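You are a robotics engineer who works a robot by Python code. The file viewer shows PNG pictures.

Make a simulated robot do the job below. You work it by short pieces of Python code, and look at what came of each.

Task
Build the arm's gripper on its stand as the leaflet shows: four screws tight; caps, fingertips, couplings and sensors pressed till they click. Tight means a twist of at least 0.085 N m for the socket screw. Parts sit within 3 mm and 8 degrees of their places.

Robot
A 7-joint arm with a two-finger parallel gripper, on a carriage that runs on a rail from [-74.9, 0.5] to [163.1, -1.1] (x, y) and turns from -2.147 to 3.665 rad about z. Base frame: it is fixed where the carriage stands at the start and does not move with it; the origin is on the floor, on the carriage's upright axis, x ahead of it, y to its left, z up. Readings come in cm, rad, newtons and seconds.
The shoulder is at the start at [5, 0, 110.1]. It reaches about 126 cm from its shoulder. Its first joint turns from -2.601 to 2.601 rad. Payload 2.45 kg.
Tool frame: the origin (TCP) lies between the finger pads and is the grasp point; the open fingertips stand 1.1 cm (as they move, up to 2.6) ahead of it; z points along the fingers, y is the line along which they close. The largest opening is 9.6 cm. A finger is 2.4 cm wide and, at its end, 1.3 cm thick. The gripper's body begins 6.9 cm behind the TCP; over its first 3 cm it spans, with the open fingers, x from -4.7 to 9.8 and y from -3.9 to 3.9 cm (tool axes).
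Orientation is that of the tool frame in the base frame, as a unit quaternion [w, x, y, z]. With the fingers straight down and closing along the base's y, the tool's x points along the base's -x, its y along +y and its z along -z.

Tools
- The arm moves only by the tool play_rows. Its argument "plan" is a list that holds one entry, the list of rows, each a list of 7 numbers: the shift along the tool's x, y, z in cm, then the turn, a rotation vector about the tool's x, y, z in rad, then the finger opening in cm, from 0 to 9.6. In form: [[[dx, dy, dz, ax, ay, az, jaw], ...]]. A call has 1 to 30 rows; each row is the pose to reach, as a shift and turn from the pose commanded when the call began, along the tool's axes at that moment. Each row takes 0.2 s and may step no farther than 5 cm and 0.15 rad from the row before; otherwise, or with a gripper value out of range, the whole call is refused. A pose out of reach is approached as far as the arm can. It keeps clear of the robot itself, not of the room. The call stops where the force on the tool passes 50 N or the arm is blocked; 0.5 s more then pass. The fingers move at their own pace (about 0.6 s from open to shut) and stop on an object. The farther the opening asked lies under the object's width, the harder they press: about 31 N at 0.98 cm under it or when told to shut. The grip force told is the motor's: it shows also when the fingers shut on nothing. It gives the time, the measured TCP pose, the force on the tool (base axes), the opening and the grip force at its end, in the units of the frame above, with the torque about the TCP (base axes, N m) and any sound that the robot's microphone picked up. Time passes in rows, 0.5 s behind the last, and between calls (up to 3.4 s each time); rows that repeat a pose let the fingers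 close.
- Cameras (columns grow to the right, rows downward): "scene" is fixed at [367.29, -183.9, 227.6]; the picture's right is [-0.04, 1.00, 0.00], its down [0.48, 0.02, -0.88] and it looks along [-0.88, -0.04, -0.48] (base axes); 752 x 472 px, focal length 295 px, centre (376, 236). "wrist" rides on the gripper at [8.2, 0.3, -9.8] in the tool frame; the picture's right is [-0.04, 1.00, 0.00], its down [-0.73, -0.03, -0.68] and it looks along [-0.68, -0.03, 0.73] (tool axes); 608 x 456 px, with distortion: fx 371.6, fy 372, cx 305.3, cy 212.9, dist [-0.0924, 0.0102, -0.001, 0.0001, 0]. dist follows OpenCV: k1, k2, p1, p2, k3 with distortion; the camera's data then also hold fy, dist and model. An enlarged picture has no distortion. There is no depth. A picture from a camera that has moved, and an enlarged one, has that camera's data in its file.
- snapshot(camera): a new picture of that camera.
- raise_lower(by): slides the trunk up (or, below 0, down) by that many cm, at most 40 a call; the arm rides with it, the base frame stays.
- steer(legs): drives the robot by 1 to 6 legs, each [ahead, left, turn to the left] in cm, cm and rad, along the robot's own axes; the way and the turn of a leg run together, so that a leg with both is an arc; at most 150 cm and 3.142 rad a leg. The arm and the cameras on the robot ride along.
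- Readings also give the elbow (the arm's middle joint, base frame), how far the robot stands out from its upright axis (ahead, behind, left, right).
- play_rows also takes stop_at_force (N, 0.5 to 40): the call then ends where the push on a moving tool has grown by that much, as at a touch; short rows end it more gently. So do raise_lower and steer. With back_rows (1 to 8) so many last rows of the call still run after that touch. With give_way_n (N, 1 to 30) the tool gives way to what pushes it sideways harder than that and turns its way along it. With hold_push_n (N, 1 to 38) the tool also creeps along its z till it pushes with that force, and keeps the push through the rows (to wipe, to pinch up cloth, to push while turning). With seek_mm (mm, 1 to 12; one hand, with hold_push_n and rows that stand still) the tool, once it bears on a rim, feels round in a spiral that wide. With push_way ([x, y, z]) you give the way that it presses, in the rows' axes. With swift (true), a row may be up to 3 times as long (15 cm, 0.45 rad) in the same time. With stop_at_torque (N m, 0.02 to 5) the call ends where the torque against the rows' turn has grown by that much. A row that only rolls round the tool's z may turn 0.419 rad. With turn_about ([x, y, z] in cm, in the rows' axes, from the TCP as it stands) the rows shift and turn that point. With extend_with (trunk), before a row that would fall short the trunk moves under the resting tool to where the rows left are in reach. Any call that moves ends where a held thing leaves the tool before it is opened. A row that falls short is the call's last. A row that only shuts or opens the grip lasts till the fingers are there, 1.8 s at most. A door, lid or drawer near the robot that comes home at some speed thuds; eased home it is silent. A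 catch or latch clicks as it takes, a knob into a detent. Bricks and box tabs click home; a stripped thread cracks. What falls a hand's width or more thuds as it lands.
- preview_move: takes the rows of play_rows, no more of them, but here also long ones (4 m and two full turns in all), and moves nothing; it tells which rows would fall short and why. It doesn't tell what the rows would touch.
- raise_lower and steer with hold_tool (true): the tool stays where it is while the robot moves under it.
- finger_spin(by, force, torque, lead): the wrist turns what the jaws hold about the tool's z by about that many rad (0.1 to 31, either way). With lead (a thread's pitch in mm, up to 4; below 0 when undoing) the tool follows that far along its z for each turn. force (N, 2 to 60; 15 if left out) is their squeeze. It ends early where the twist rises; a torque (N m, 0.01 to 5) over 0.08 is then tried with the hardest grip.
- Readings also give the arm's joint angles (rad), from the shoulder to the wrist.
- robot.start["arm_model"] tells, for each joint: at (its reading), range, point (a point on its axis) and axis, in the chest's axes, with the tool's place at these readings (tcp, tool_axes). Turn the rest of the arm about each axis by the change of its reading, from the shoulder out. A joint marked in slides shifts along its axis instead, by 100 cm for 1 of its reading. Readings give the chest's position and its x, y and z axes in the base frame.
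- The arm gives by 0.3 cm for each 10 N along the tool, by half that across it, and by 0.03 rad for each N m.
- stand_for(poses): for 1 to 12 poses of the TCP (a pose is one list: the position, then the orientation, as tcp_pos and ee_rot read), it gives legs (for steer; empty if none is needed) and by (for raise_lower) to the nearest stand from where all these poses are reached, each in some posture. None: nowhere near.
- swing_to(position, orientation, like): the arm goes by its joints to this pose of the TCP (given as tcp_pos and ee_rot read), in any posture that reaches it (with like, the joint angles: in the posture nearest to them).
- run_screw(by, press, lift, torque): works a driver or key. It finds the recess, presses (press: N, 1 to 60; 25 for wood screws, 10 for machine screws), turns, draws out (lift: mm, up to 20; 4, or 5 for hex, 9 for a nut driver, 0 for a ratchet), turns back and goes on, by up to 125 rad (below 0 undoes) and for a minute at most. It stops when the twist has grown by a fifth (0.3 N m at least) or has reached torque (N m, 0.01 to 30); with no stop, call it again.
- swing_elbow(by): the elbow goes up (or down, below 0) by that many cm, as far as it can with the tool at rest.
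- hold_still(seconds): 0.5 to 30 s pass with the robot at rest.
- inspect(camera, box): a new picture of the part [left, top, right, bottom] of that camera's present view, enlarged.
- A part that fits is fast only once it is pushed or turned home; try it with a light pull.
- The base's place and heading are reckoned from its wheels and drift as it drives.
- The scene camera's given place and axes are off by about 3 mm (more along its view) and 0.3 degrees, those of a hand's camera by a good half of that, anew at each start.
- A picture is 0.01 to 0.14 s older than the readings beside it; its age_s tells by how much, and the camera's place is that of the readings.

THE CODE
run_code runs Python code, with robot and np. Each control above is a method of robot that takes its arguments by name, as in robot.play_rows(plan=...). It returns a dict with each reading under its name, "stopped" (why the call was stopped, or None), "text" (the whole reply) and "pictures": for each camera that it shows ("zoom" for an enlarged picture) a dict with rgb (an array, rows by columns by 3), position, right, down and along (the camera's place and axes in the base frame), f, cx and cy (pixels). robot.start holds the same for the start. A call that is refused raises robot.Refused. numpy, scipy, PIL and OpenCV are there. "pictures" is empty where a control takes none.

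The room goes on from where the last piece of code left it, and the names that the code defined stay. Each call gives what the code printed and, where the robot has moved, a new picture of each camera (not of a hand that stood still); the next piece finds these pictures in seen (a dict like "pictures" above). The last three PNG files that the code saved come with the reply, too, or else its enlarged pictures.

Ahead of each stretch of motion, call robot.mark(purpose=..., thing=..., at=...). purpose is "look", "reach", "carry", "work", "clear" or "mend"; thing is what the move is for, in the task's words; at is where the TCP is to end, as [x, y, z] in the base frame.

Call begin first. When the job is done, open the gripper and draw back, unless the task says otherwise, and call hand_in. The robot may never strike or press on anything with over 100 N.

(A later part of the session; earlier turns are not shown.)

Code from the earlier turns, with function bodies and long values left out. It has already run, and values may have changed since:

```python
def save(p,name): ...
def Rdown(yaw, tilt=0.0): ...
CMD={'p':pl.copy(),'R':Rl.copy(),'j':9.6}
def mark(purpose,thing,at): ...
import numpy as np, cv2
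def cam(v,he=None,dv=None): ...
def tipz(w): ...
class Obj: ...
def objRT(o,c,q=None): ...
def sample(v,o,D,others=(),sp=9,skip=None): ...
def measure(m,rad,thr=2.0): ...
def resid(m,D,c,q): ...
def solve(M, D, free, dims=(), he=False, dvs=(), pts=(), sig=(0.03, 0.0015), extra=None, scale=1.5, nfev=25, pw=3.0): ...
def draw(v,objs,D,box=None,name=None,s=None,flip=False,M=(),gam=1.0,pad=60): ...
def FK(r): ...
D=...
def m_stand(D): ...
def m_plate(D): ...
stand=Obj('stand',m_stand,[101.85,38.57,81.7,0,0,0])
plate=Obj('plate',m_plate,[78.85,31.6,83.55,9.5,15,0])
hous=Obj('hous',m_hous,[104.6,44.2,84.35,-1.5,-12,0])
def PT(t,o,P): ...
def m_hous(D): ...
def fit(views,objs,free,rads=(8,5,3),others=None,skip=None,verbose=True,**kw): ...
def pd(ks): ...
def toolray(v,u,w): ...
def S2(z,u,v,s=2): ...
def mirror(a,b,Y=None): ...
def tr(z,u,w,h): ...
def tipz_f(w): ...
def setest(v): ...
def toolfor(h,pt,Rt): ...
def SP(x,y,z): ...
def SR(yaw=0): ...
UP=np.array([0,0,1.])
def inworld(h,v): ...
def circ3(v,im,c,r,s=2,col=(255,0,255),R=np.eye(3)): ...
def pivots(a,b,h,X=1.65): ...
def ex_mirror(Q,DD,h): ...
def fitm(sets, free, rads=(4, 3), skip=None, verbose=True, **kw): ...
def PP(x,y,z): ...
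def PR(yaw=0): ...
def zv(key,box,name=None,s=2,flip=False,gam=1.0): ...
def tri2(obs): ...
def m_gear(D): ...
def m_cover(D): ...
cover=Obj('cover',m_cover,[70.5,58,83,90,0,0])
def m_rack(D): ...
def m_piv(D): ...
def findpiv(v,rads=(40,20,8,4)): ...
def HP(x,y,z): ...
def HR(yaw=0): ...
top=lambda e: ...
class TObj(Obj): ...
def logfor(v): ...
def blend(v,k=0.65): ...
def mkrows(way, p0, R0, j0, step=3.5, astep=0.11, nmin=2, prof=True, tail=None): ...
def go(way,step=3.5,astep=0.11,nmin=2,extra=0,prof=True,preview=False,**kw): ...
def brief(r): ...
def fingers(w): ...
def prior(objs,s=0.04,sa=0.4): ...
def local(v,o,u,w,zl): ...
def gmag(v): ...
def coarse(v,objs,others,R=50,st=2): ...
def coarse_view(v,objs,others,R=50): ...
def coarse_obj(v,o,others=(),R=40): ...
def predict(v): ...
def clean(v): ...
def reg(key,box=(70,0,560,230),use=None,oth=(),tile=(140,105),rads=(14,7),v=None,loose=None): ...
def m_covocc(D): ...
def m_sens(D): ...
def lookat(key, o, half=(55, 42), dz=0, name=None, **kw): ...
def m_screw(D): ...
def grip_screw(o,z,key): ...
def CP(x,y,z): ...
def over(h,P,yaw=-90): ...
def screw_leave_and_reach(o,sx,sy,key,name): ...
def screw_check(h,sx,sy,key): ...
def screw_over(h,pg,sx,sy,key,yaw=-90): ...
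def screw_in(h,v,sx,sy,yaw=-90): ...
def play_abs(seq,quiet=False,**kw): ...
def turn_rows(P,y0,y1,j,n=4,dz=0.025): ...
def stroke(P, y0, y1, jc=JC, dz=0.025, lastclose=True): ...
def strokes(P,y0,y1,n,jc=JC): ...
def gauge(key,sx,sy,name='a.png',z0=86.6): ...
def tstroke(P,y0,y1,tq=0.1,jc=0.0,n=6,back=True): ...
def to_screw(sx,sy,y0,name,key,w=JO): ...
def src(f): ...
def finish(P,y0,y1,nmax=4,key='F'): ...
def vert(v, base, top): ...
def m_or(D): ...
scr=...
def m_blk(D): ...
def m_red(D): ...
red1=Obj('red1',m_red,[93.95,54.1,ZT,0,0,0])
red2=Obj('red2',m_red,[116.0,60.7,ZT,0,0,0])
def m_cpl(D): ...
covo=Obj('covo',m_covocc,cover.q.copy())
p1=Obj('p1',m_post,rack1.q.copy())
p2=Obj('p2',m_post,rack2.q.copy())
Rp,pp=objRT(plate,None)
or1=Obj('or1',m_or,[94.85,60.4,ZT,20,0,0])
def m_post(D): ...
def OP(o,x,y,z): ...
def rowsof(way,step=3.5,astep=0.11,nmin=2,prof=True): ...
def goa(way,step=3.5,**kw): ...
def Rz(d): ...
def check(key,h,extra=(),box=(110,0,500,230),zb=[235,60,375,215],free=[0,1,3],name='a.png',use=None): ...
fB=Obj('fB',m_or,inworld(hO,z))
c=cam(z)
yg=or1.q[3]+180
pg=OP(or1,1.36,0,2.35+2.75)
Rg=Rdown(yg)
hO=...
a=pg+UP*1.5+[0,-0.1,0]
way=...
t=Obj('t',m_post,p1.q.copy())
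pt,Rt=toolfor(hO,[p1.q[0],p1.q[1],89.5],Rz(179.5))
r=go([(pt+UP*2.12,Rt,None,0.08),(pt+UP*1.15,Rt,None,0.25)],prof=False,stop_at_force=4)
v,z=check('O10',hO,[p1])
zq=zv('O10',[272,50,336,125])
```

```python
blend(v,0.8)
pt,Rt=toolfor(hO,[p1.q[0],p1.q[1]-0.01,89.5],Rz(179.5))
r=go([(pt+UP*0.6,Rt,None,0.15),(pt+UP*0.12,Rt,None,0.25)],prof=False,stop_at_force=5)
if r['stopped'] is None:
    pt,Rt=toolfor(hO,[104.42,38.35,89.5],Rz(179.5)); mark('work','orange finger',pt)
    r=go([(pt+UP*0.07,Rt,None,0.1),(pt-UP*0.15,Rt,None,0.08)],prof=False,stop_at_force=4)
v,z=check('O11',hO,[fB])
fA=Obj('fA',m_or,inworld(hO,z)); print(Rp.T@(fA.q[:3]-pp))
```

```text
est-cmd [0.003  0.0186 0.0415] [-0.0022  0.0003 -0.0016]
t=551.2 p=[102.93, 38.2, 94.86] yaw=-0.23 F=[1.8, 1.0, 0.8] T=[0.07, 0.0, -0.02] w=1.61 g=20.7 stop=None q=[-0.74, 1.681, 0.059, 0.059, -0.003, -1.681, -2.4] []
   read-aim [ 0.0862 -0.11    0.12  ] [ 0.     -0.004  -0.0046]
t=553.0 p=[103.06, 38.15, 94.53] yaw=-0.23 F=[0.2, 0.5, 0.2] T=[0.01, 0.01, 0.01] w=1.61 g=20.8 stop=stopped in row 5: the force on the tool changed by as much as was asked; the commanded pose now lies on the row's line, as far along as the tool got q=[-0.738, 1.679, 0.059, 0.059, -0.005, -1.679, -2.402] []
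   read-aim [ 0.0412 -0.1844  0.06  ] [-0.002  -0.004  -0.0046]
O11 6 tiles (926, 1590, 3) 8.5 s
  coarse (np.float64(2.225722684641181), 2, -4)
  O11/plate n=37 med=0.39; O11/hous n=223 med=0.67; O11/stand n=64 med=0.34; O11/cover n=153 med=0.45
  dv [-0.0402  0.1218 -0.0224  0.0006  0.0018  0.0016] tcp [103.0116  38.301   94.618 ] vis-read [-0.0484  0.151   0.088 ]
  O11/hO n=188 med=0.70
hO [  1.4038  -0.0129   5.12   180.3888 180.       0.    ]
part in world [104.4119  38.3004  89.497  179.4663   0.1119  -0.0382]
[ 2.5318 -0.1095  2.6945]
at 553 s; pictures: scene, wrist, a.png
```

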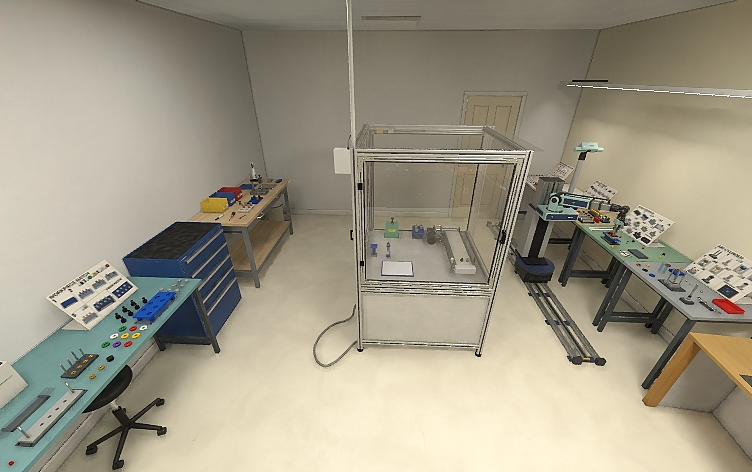

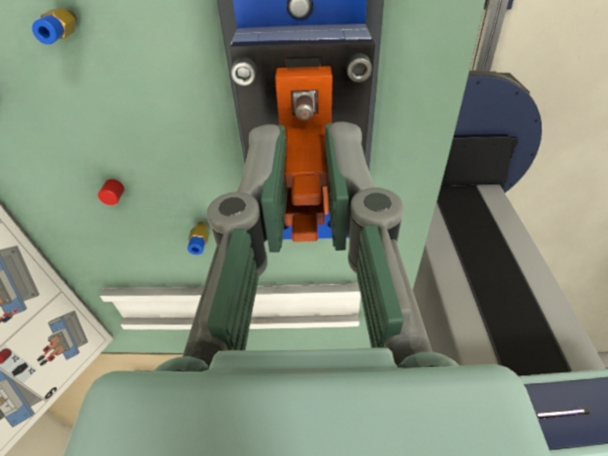

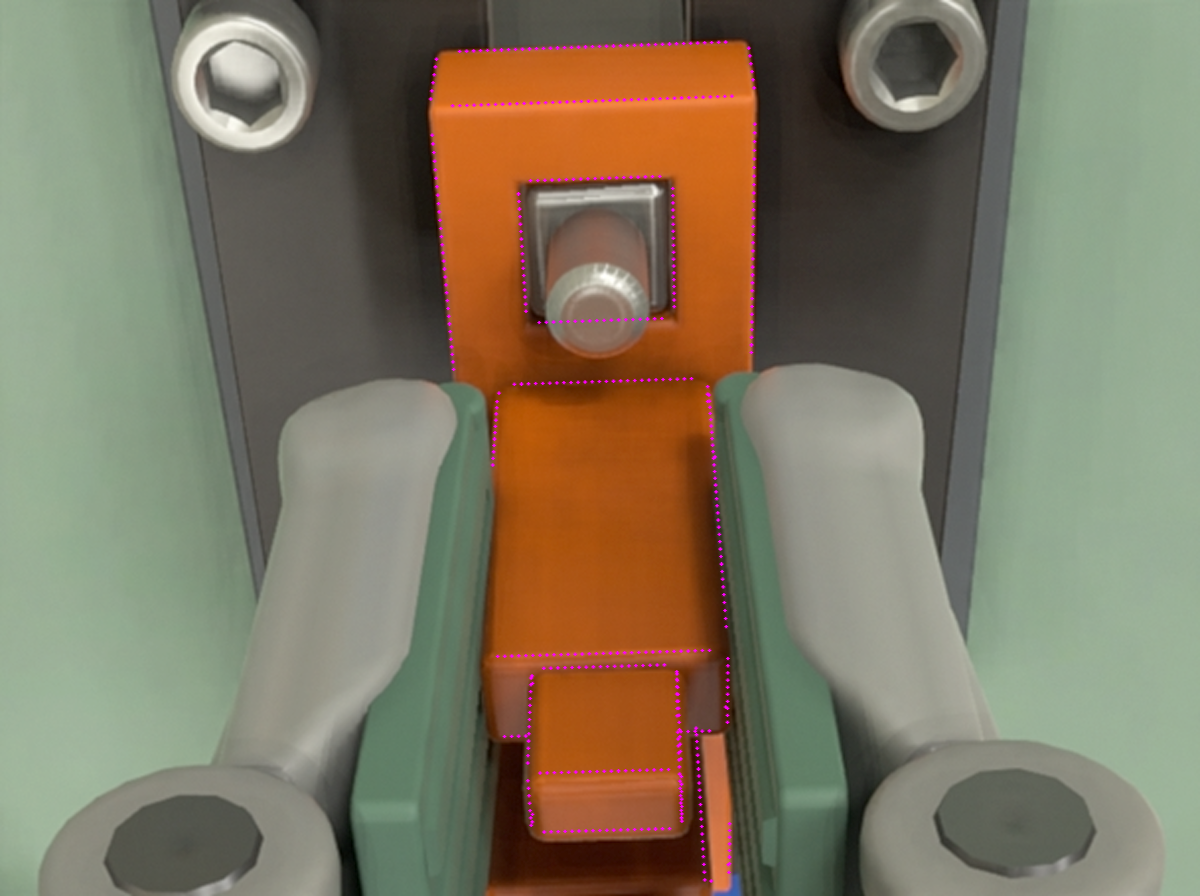

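```python
fA.q[2:]=[89.5,179.5,0,0]; DONE=[fA,fB]; p1.q[:2]=[104.37,38.33]; p2.q[:2]=[99.43,38.46]
blend(v,0.8)
p0=CMD['p'].copy(); R0=Rdown(359.5)
mark('clear','orange finger',p0+[2.6,0,1.4])
go([(p0,R0,3.0)],nmin=2,extra=0)
yg=359.5; Rg=Rdown(yg); pg=red2.q[:3]+Rg[:,0]*0.35+UP*(0.4+2.75)
mark('reach','cap',pg)
r=goa([(p0+[2.6,0,1.6],R0,3.0,1.2),(p0+[5,4,2.2],R0),(pg+[-1.5,-3,5.5],Rg),(pg+UP*2.6,Rg,None,2.0),(pg+UP*0.9,Rg,None,0.8),(pg,Rg,None,0.45)],step=3.2)
z=lookat('R1',red2,half=(50,38),dz=0.8)
t=Obj('t',m_red,red2.q.copy()); print(coarse_obj(z,t,R=50)); fitm([(z,[t],[t])],{t:[0,1]},rads=(6,4,3))
draw(z,[t],D,name='a.png',box=(0,0,999,999)); c=cam(z); print('in tool',c[3].T@(t.q[:3]-c[2]), c[2],CMD['p'])
```

```text
est-cmd [0.0378 0.041  0.208 ] [0.0001 0.0047 0.0015]
t=553.8 p=[103.06, 38.15, 94.53] yaw=-0.23 F=[-0.6, 0.3, -0.7] T=[-0.01, -0.01, 0.0] w=3.0 g=0.2 stop=None q=[-0.738, 1.679, 0.059, 0.059, -0.005, -1.679, -2.402] []
   read-aim [ 0.0559 -0.1428 -0.0464] [-0.002  -0.004   0.0047]
t=557.5 p=[116.2, 60.22, 85.11] yaw=-0.23 F=[-0.2, -0.4, 1.0] T=[-0.01, 0.03, 0.03] w=3.0 g=0.0 stop=None q=[-0.831, 1.529, 0.183, 0.183, -0.005, -1.529, -2.309] []
   read-aim [ 0.0503 -0.1146  0.16  ] [-0.002  -0.004   0.0047]
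(np.float64(2.3713018956384246), 18, 14)
  R1/t n=81 med=0.60
t [115.6965  60.2207  81.8      0.       0.       0.    ]
in tool [-0.4686  0.1313  3.1831] [116.1624  60.3585  84.9832] [116.1497  60.3346  84.95  ]
at 558 s; pictures: scene, wrist, a.png
```

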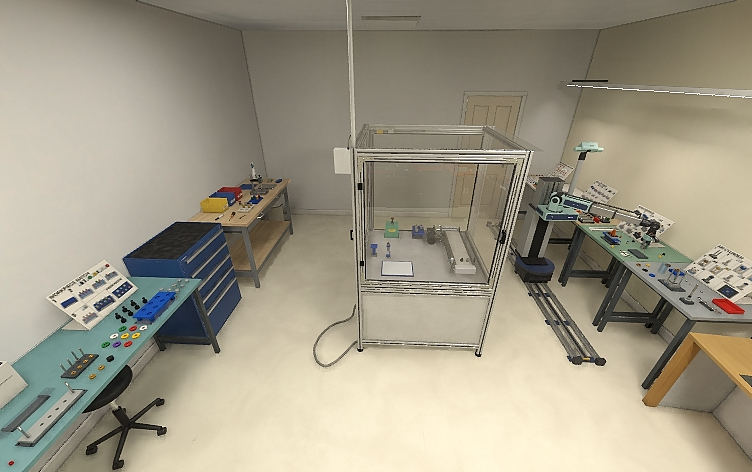

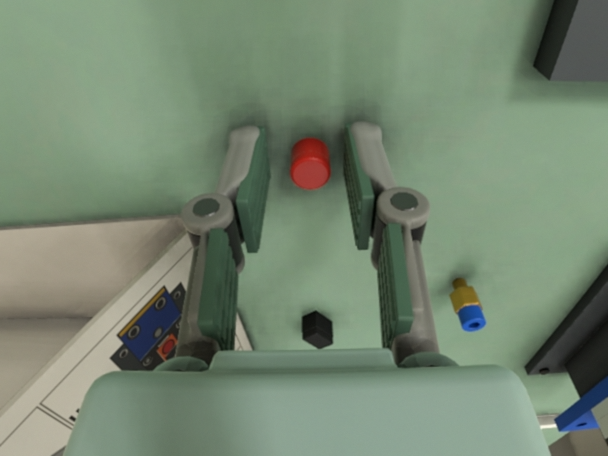

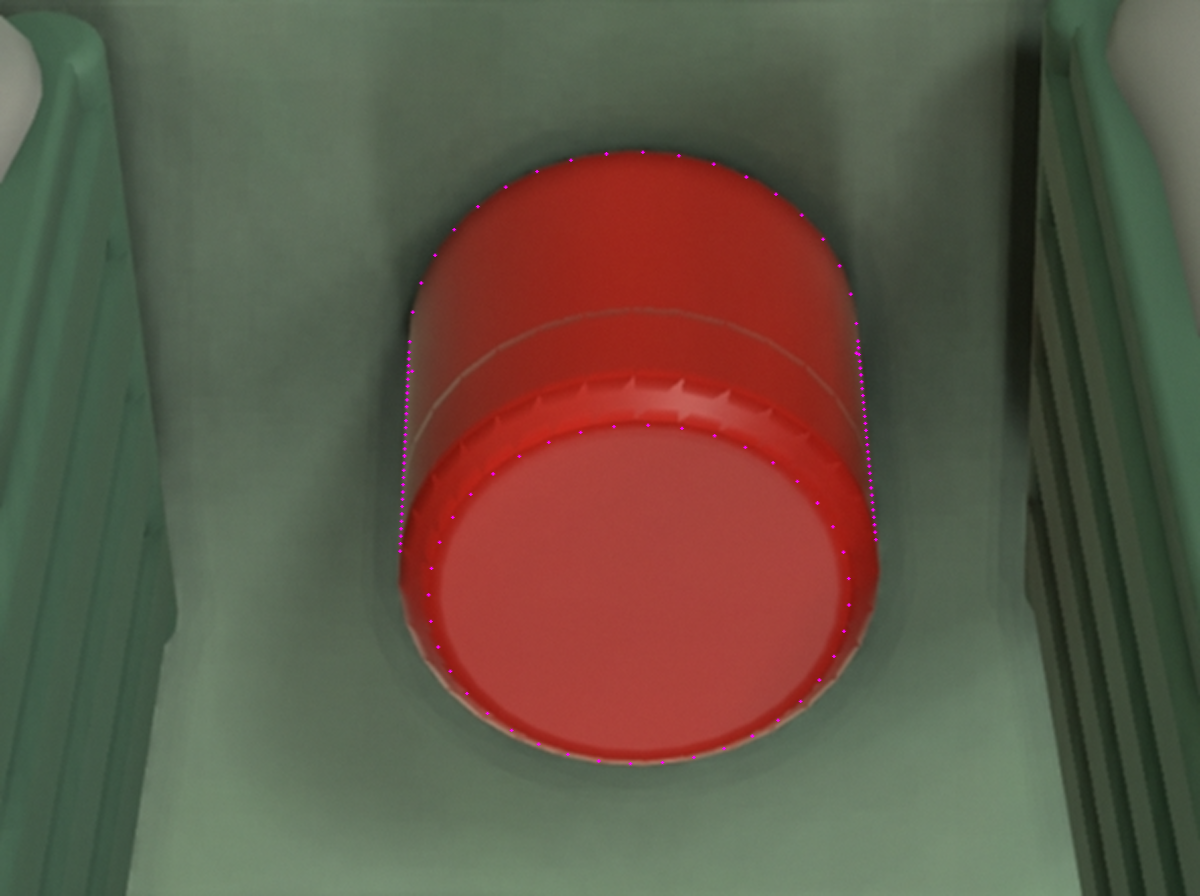

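```python
zk=zv('R1',[285,302,349,356]); zc=zv('R1',[435,270,515,340])
def recentre(t,z,off,k=0.9):
    # shift that brings object t to tool offset off (x,y), keeping height
    c=cam(z); e=c[3].T@(t.q[:3]-c[2]); return k*(c[3]@np.array([e[0]-off[0],e[1]-off[1],0]))*[1,1,0]
pg=CMD['p']+recentre(t,z,(-0.35,-0.015))-UP*0.08
r=go([(pg,Rg,2.6),(pg,Rg,0.4)],nmin=3,extra=1,prof=False)
z=zv('R2',[255,120,355,200]); predict(z)
def m_red(D): return [('cyl',0,0,D['rcr'],0,D['rcz'],0.125)]
red1.model=red2.model=m_red; D['rcr']=0.798
hR=Obj('hR',m_red,[-0.35,-0.015,3.15,180,180,0],hand=True)
print(coarse_obj(z,hR,R=40)); fitm([(z,[hR],[hR])],{hR:[0,1]},rads=(6,4,3)); draw(z,[hR],D,name='a.png',box=(0,0,999,999))
h2=Obj('h2',m_red,hR.q.copy(),hand=True); M,sd=fitm([(z,[h2],[h2])],{h2:[0,1,2]},rads=(3,3)); print(sd); print(inworld(hR,z))
```

```text
t=558.9 p=[115.94, 60.13, 85.03] yaw=-0.23 F=[0.2, -0.4, 0.6] T=[-0.01, 0.0, 0.01] w=1.56 g=30.5 stop=None q=[-0.829, 1.529, 0.182, 0.182, -0.003, -1.527, -2.309] []
   read-aim [-0.1024 -0.0734  0.16  ] [-0.     -0.004   0.0047]
(np.float64(2.536687400998165), 0, 4)
  R2/hR n=55 med=1.04
hR [ -0.3778  -0.0146   3.15   180.     180.       0.    ]
  R2/h2 n=55 med=0.85
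h2 [ -0.351   -0.0153   3.108  180.     180.       0.    ]
[0.0353 0.0062 0.0517]
[115.6246  60.2726  81.768  179.8826   0.0926   0.1177]
at 559 s; pictures: scene, wrist, a.png
```

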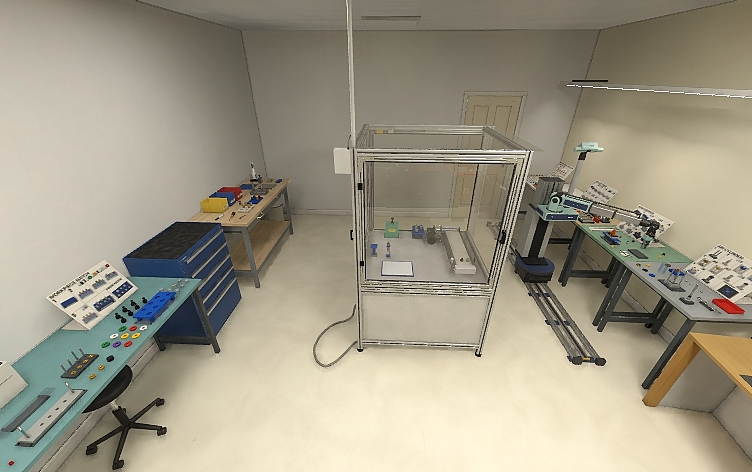

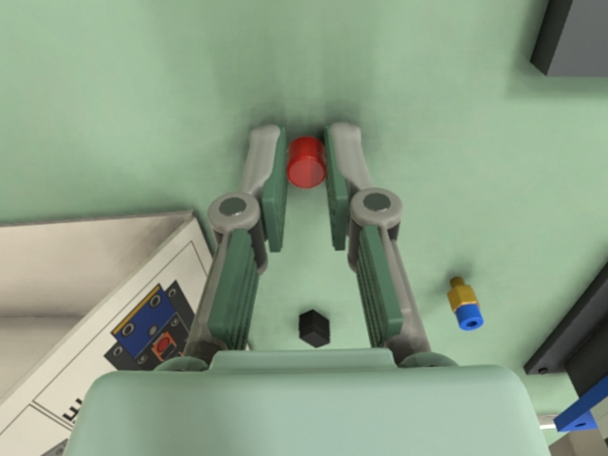

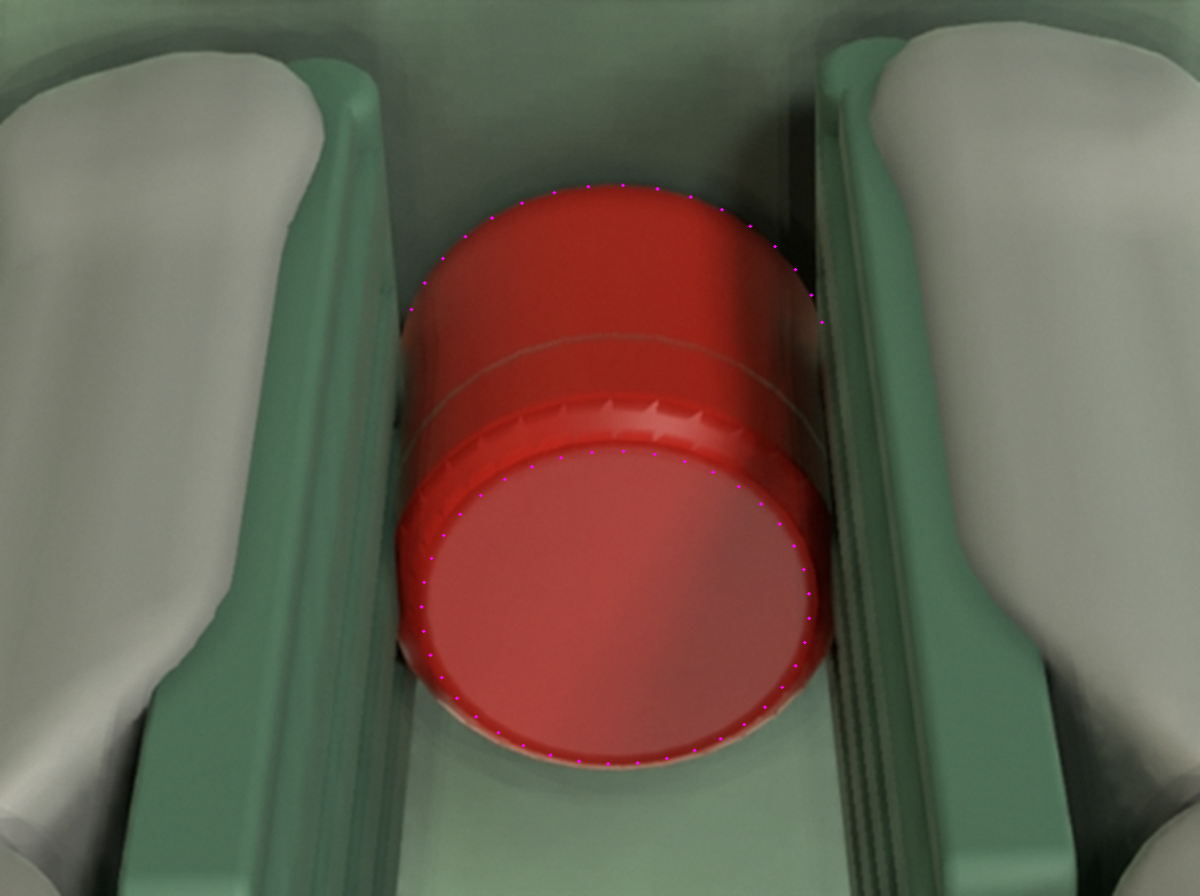

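```python
hR.q[:3]=(hR.q[:3]+h2.q[:3])/2
pt,Rt=over(hR,[p1.q[0],p1.q[1],90.45],359.5)
mark('carry','cap',pt)
r=goa([(pg+UP*3.5+[0,-0.3,0],Rt,None,2.2),(np.array([110.5,48,pt[2]+2.2]),Rt),(pt+[2.5,1.2,2.6],Rt),(pt+[1.0,0,2.1],Rt,None,1.0),(pt+[0.25,0,1.5],Rt,None,0.35)],step=3.2)
def check(key,h,extra=(),box=(110,0,500,230),zb=[250,85,360,195],free=[0,1],name='a.png',use=None,tile=(160,120)):
    v=reg(key,box=box,use=use or [plate,hous,stand,cover],loose=[],oth=list(scr)+list(DONE)+[h],tile=tile,rads=(10,5))
    z=zv(key,zb)
    if free: fitm([(z,[h],[h])],{h:free},rads=(5,3))
    print('part in world',inworld(h,z)); draw(z,[h]+list(extra),D,name=name,box=(0,0,999,999),gam=.8); return v,z
v,z=check('R3',hR,[p1,fA],zb=[245,60,365,200])
```

```text
t=562.1 p=[105.01, 38.38, 95.14] yaw=-0.23 F=[0.4, 0.2, 0.7] T=[-0.03, 0.01, -0.03] w=1.56 g=31.0 stop=None q=[-0.717, 1.684, 0.066, 0.066, -0.003, -1.682, -2.423] []
   read-aim [0.0257 0.0681 0.061 ] [-0.002  -0.004   0.0047]
R3 6 tiles (926, 1590, 3) 6.7 s
  coarse (np.float64(2.348105954316999), -2, 0)
  R3/plate n=55 med=0.34; R3/hous n=212 med=0.58; R3/stand n=66 med=0.27; R3/cover n=128 med=0.46
  dv [ 0.0259  0.1157 -0.0336  0.0008  0.001   0.0013] tcp [104.9886  38.3679  95.1168] vis-read [-0.0214 -0.0121 -0.0232]
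  R3/hR n=51 med=0.86
hR [ -0.3556  -0.0169   3.129  180.     180.       0.    ]
part in world [104.6336  38.3872  91.9877 179.8276  -0.0249   0.0102]
at 562 s; pictures: scene, wrist, a.png
```

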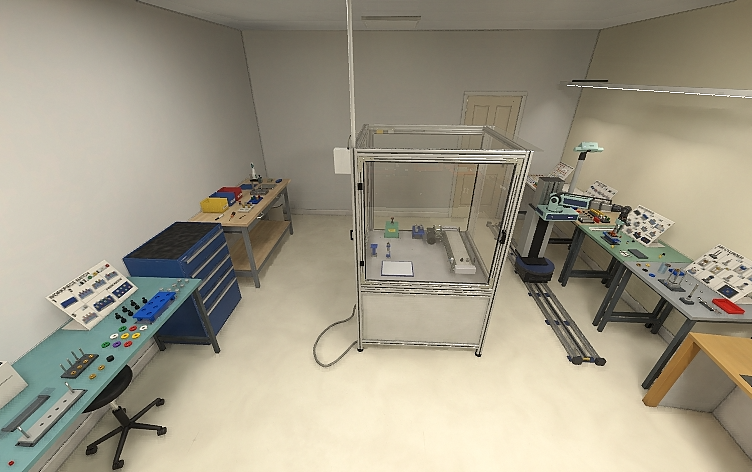

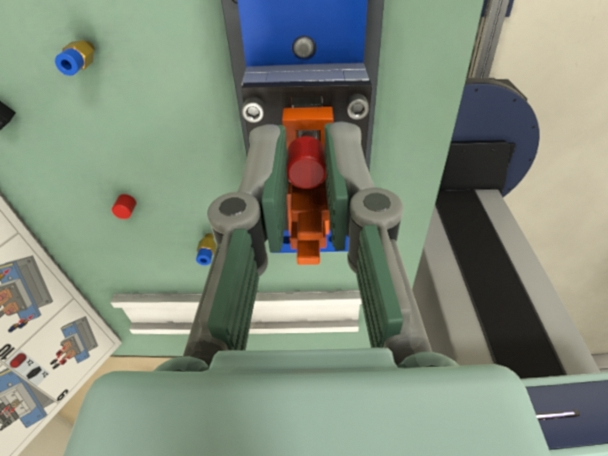

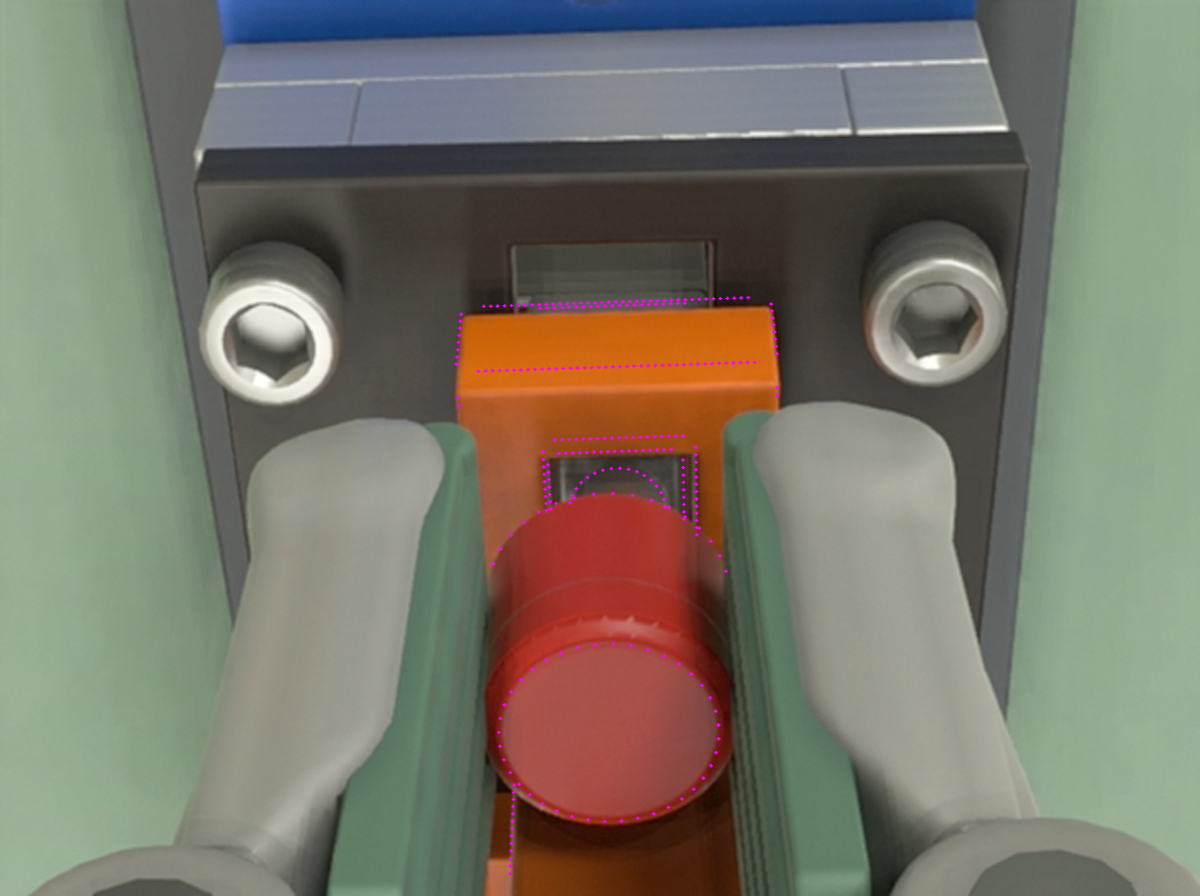

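```python
zq=zv('R3',[280,105,336,150]); draw(zq,[p1],D,name='a.png',box=(0,0,999,999),gam=.55)
save((255*(cv2.resize(zq['rgb'],None,fx=2,fy=2,interpolation=cv2.INTER_CUBIC)/255.)**.5).astype(np.uint8),'b.png')
zt=zv('R3',[255,190,365,272]); draw(zt,[fA,fB],D,name='c.png',box=(0,0,999,999),gam=.7)
```

```text
at 562 s; pictures: a.png, b.png, c.png
```

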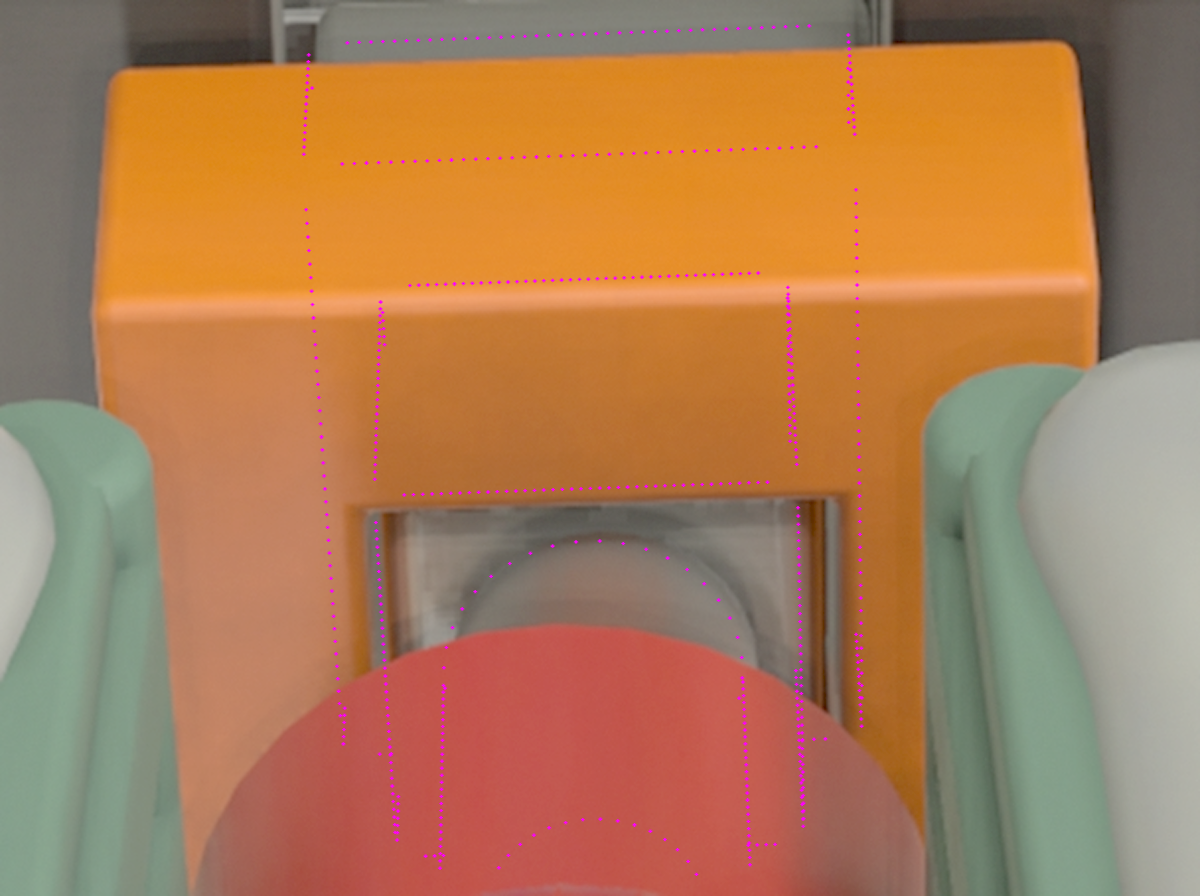

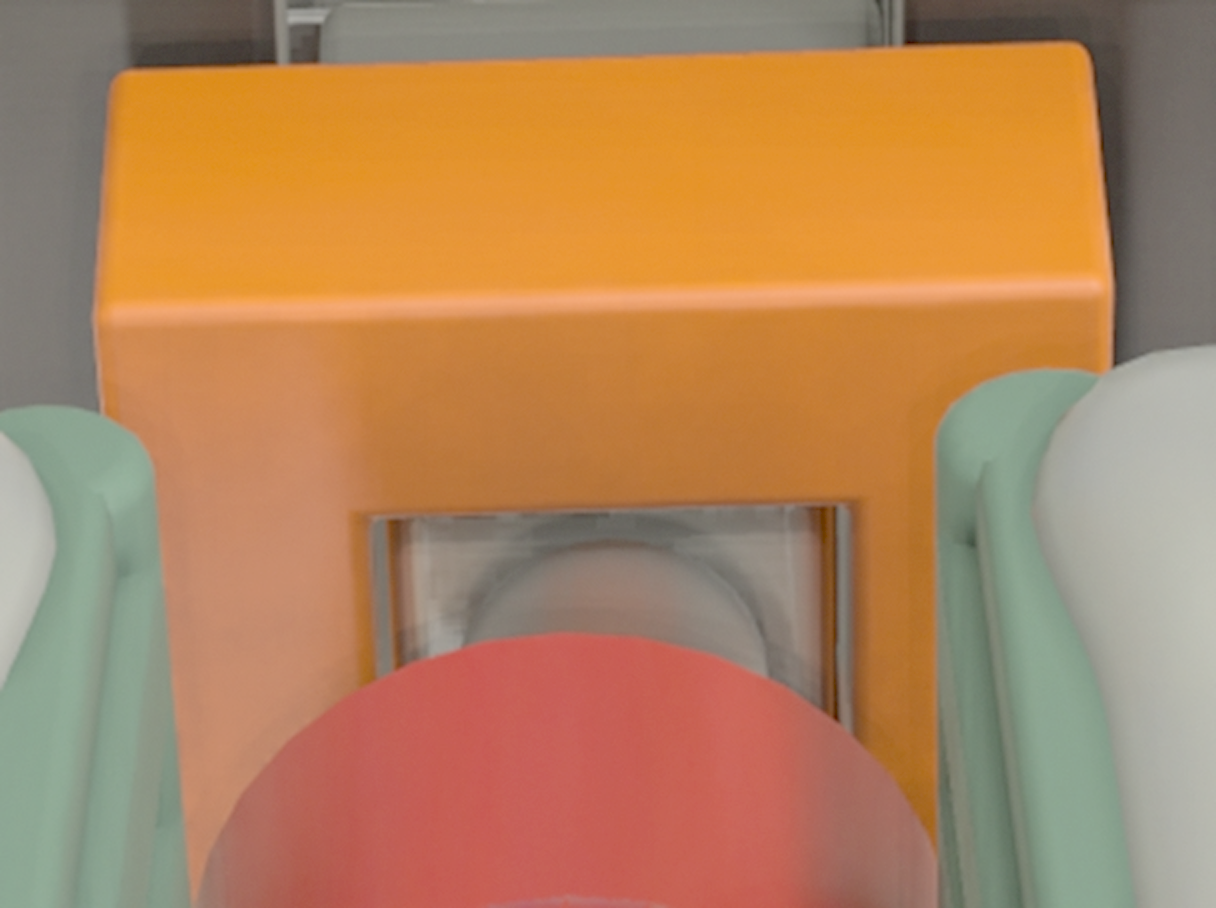

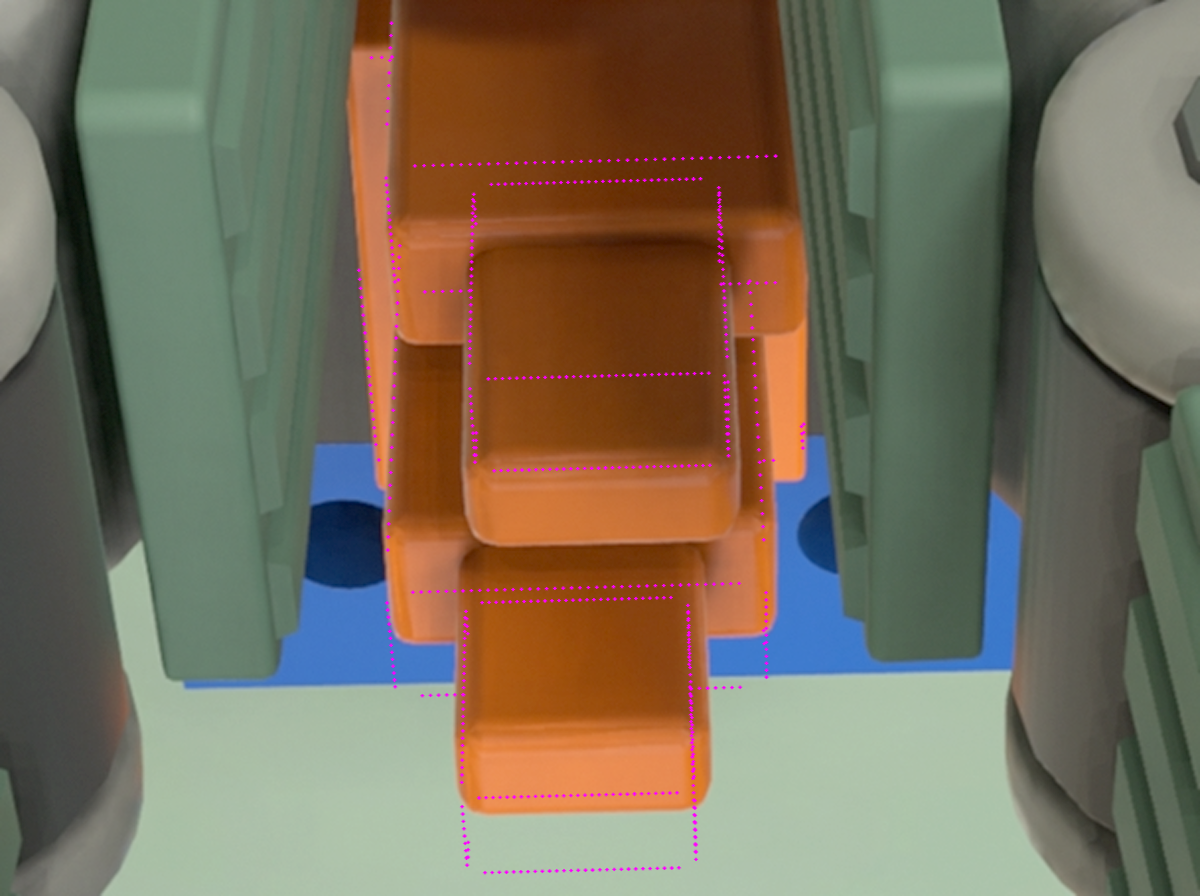

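```python
p1.q[:2]=[104.378,38.305]
blend(v,0.9)
pt,Rt=over(hR,[p1.q[0],p1.q[1],90.45],359.5)
r=go([(pt+UP*1.3,Rt,None,0.12),(pt+UP*0.85,Rt,None,0.13),(pt+UP*0.3,Rt,None,0.2)],prof=False,stop_at_force=4)
v,z=check('R4',hR,[p1,fA],zb=[245,80,365,200]); print(r['text'])
```

```text
est-cmd [0.0044 0.056  0.0378] [ 0.0004 -0.0002  0.0057]
t=564.5 p=[104.74, 38.05, 93.92] yaw=-0.80 F=[0.1, -0.1, 1.1] T=[0.02, -0.01, 0.01] w=1.56 g=30.6 stop=None q=[-0.717, 1.663, 0.066, 0.066, -0.003, -1.662, -2.412] []
   read-aim [ 0.0065 -0.235   0.041 ] [-0.     -0.004  -0.0053]
R4 6 tiles (926, 1590, 3) 7.8 s
  coarse (np.float64(2.405834910393242), 2, 6)
  R4/plate n=62 med=0.30; R4/hous n=225 med=0.61; R4/stand n=66 med=0.30; R4/cover n=133 med=0.51
  dv [ 0.0368 -0.0071 -0.1184  0.0004  0.0014  0.0008] tcp [104.7846  38.3004  93.8922] vis-read [ 0.0446  0.2504 -0.0278]
  R4/hR n=57 med=0.89
hR [ -0.3612  -0.0162   3.129  180.     180.       0.    ]
part in world [104.4267  38.324   90.7629 179.3441  -0.0617   0.0553]
time_s: 564.5
tcp_pos: [104.74, 38.05, 93.92]
ee_rot: [0.0, 1.0, -0.007, 0.002]
force: [0.1, -0.1, 1.1]
wrist_torque: [0.02, -0.01, 0.01]
gripper_width: 1.56
grip_force: 30.6
joint angles: [-0.717, 1.663, 0.066, 0.066, -0.003, -1.662, -2.412]
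elbow: [97.29, 31.88, 114.64]
joints allow a turn about the tool's z of: [5.411, -0.524]
trunk travel left (down, up): [-60.6, 10.4]
robot x, y, heading: [55.15, -0.61, -0.006]
stands out: [128.8, 151.3, 43.9, 21.9]
chest position: [55.48, -0.42, 110.1]
chest axes: [[1.0, -0.0015, 0.0], [0.0015, 1.0, 0.0], [0.0, 0.0, 1.0]]
at 565 s; pictures: scene, wrist, a.png
```

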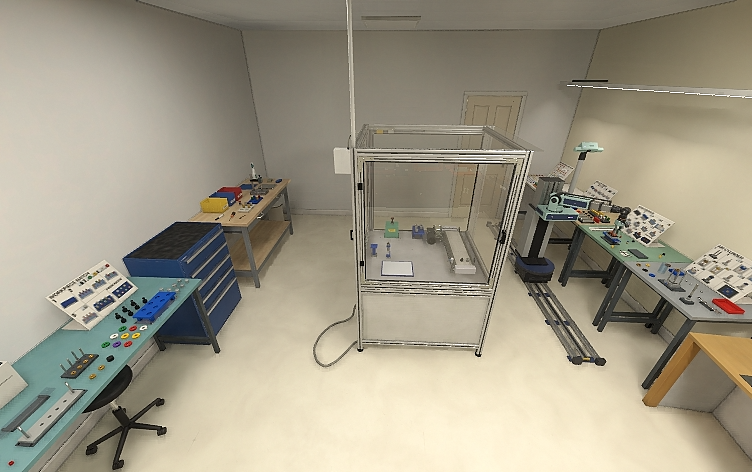

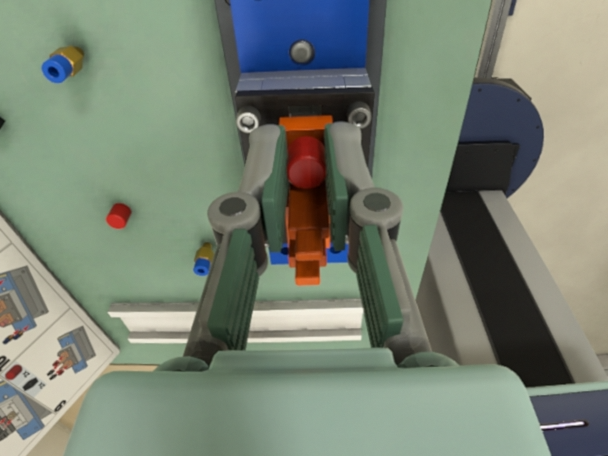

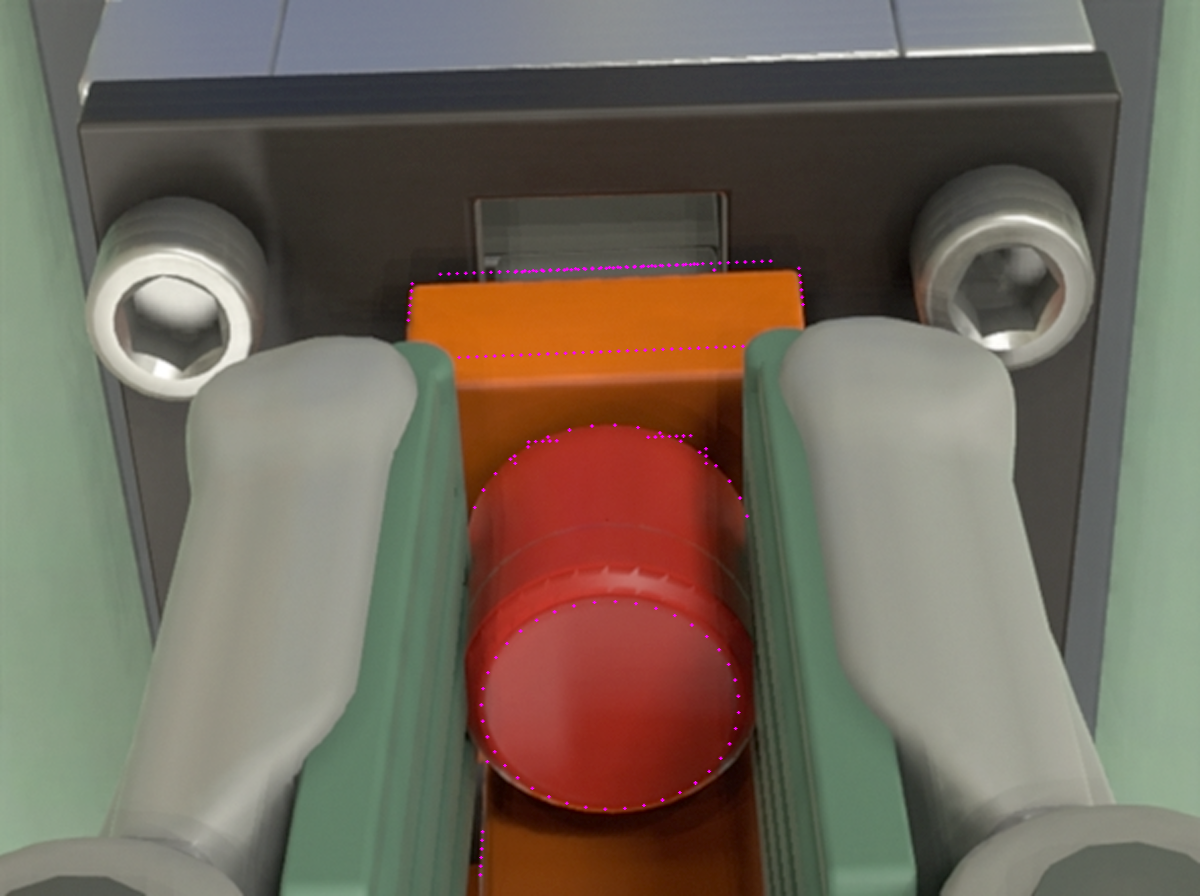

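```python
p0=CMD['p'].copy(); mark('work','cap',p0-UP*0.31)
r=go([(p0-UP*1.0,CMD['R'],None,0.12)],prof=False,stop_at_force=20)
print(r['text'])
v,z=check('R5',hR,[p1,fA],zb=[245,80,365,200],free=[0,1])
```

```text
t=567.0 p=[104.76, 38.17, 93.71] yaw=-0.80 F=[-0.6, -1.0, 3.1] T=[-0.03, 0.05, 0.01] w=1.56 g=31.2 stop=stopped in row 9: the force on the tool changed by as much as was asked; the commanded pose now lies on the row's line, as far along as the tool got q=[-0.717, 1.662, 0.066, 0.066, -0.002, -1.66, -2.414] ['heard: snap']
   read-aim [ 0.0265 -0.115   0.831 ] [-0.     -0.002  -0.0053]
time_s: 567.0
tcp_pos: [104.76, 38.17, 93.71]
ee_rot: [0.0, 1.0, -0.007, 0.001]
force: [-0.6, -1.0, 3.1]
wrist_torque: [-0.03, 0.05, 0.01]
gripper_width: 1.56
grip_force: 31.2
joint angles: [-0.717, 1.662, 0.066, 0.066, -0.002, -1.66, -2.414]
elbow: [97.29, 31.86, 114.31]
joints allow a turn about the tool's z of: [5.411, -0.524]
trunk travel left (down, up): [-60.6, 10.4]
robot x, y, heading: [55.15, -0.61, -0.006]
stands out: [128.8, 151.3, 43.9, 21.8]
chest position: [55.46, -0.43, 110.08]
chest axes: [[1.0, -0.0015, 0.0002], [0.0015, 1.0, 0.0001], [-0.0002, -0.0001, 1.0]]
heard: snap
stopped in row 9: the force on the tool changed by as much as was asked; the commanded pose now lies on the row's line, as far along as the tool got
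R5 6 tiles (926, 1590, 3) 7.9 s
  coarse (np.float64(2.4336228742838424), -2, 2)
  R5/plate n=63 med=0.35; R5/hous n=228 med=0.58; R5/stand n=64 med=0.22; R5/cover n=134 med=0.57
  dv [ 0.0165  0.1836 -0.0657  0.0002  0.0012  0.0005] tcp [104.7691  38.2809  93.696 ] vis-read [ 0.0091  0.1109 -0.014 ]
  R5/hR n=56 med=0.84
hR [ -0.3651  -0.0075   3.129  180.     180.       0.    ]
part in world [104.4     38.2977  90.5675 179.3832  -0.0984  -0.0772]
at 567 s; pictures: scene, wrist, a.png
```

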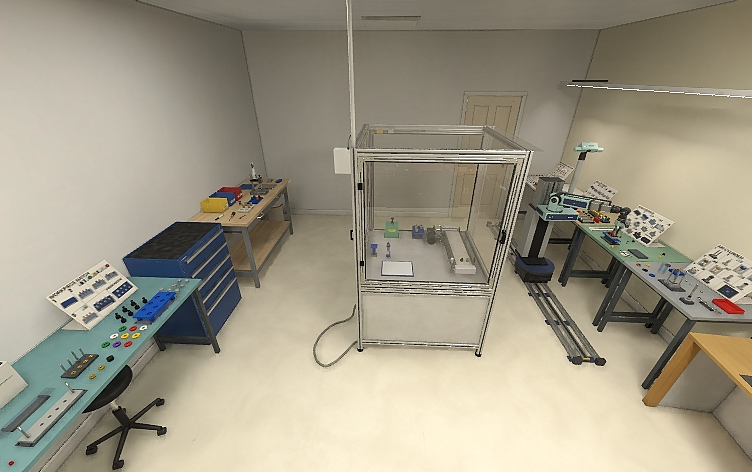

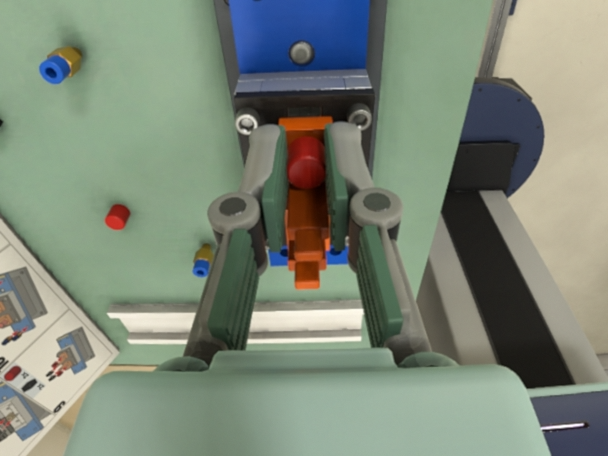

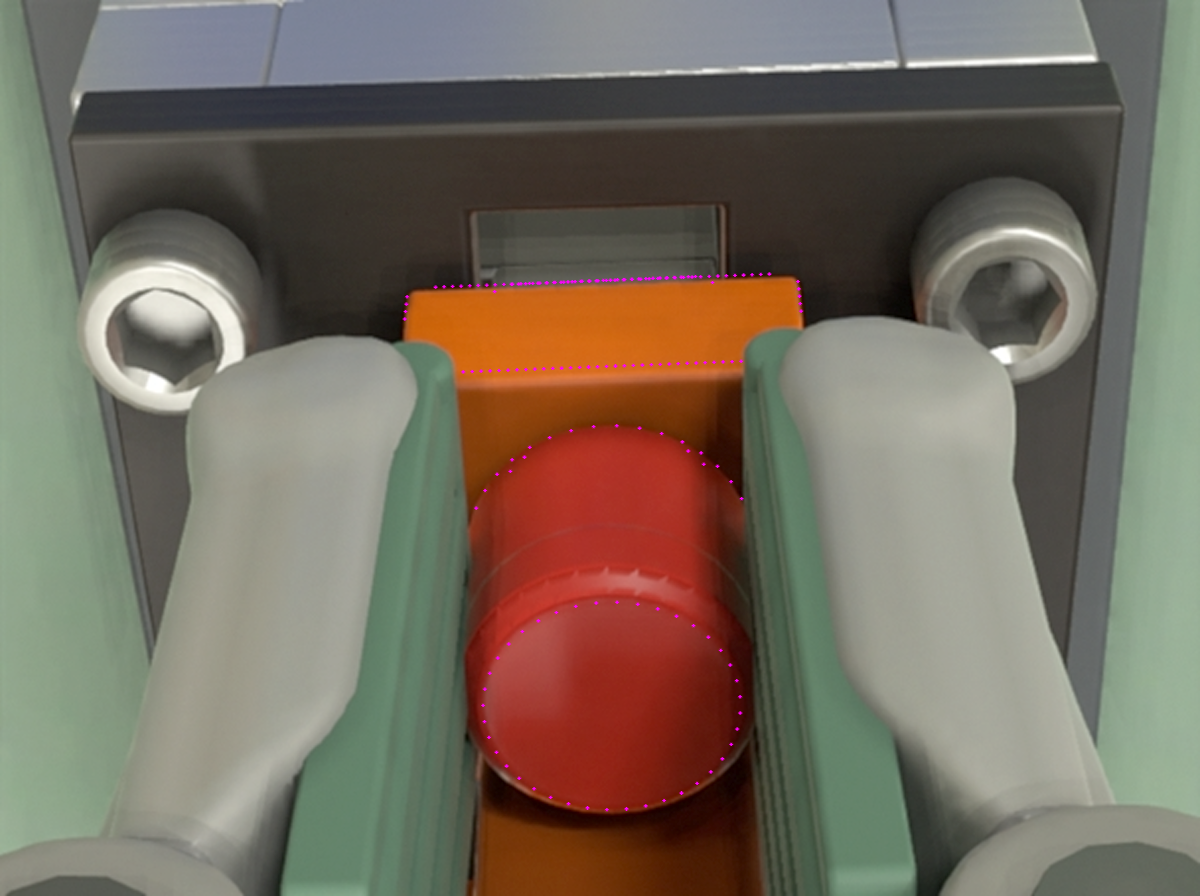

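```python
p0=CMD['p'].copy(); print(p0)
r=go([(p0+UP*0.32,CMD['R'],None,0.11)],prof=False,extra=1)
print(r['text'])
v,z=check('R6',hR,[p1,fA],zb=[245,80,365,200],free=[0,1])
```

```text
[104.7535  38.405   93.669 ]
t=567.9 p=[104.8, 38.08, 93.82] yaw=-0.80 F=[-0.4, 0.2, -4.3] T=[0.05, -0.07, -0.01] w=1.56 g=31.2 stop=None q=[-0.717, 1.662, 0.065, 0.065, -0.003, -1.66, -2.412] []
   read-aim [ 0.0465 -0.325  -0.169 ] [-0.    -0.002 -0.   ]
time_s: 567.9
tcp_pos: [104.8, 38.08, 93.82]
ee_rot: [0.0, 1.0, -0.007, 0.002]
force: [-0.4, 0.2, -4.3]
wrist_torque: [0.05, -0.07, -0.01]
gripper_width: 1.56
grip_force: 31.2
joint angles: [-0.717, 1.662, 0.065, 0.065, -0.003, -1.66, -2.412]
elbow: [97.32, 31.64, 114.76]
joints allow a turn about the tool's z of: [5.411, -0.524]
trunk travel left (down, up): [-60.6, 10.4]
robot x, y, heading: [55.15, -0.61, -0.006]
stands out: [128.8, 151.3, 43.9, 21.8]
chest position: [55.5, -0.41, 110.09]
chest axes: [[1.0, -0.0015, -0.0002], [0.0015, 1.0, -0.0002], [0.0002, 0.0002, 1.0]]
R6 6 tiles (926, 1590, 3) 8.3 s
  coarse (np.float64(2.371459014145432), -2, 4)
  R6/plate n=63 med=0.35; R6/hous n=226 med=0.64; R6/stand n=65 med=0.19; R6/cover n=134 med=0.55
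  dv [-0.0535  0.0134 -0.1582  0.0007  0.0012  0.0004] tcp [104.7699  38.2899  93.7554] vis-read [-0.0301  0.2099 -0.0646]
  R6/hR n=56 med=1.04
hR [ -0.3674  -0.006    3.129  180.     180.       0.    ]
part in world [104.4048  38.2995  90.6262 179.3575   0.0089   0.0414]
at 568 s; pictures: scene, wrist, a.png
```

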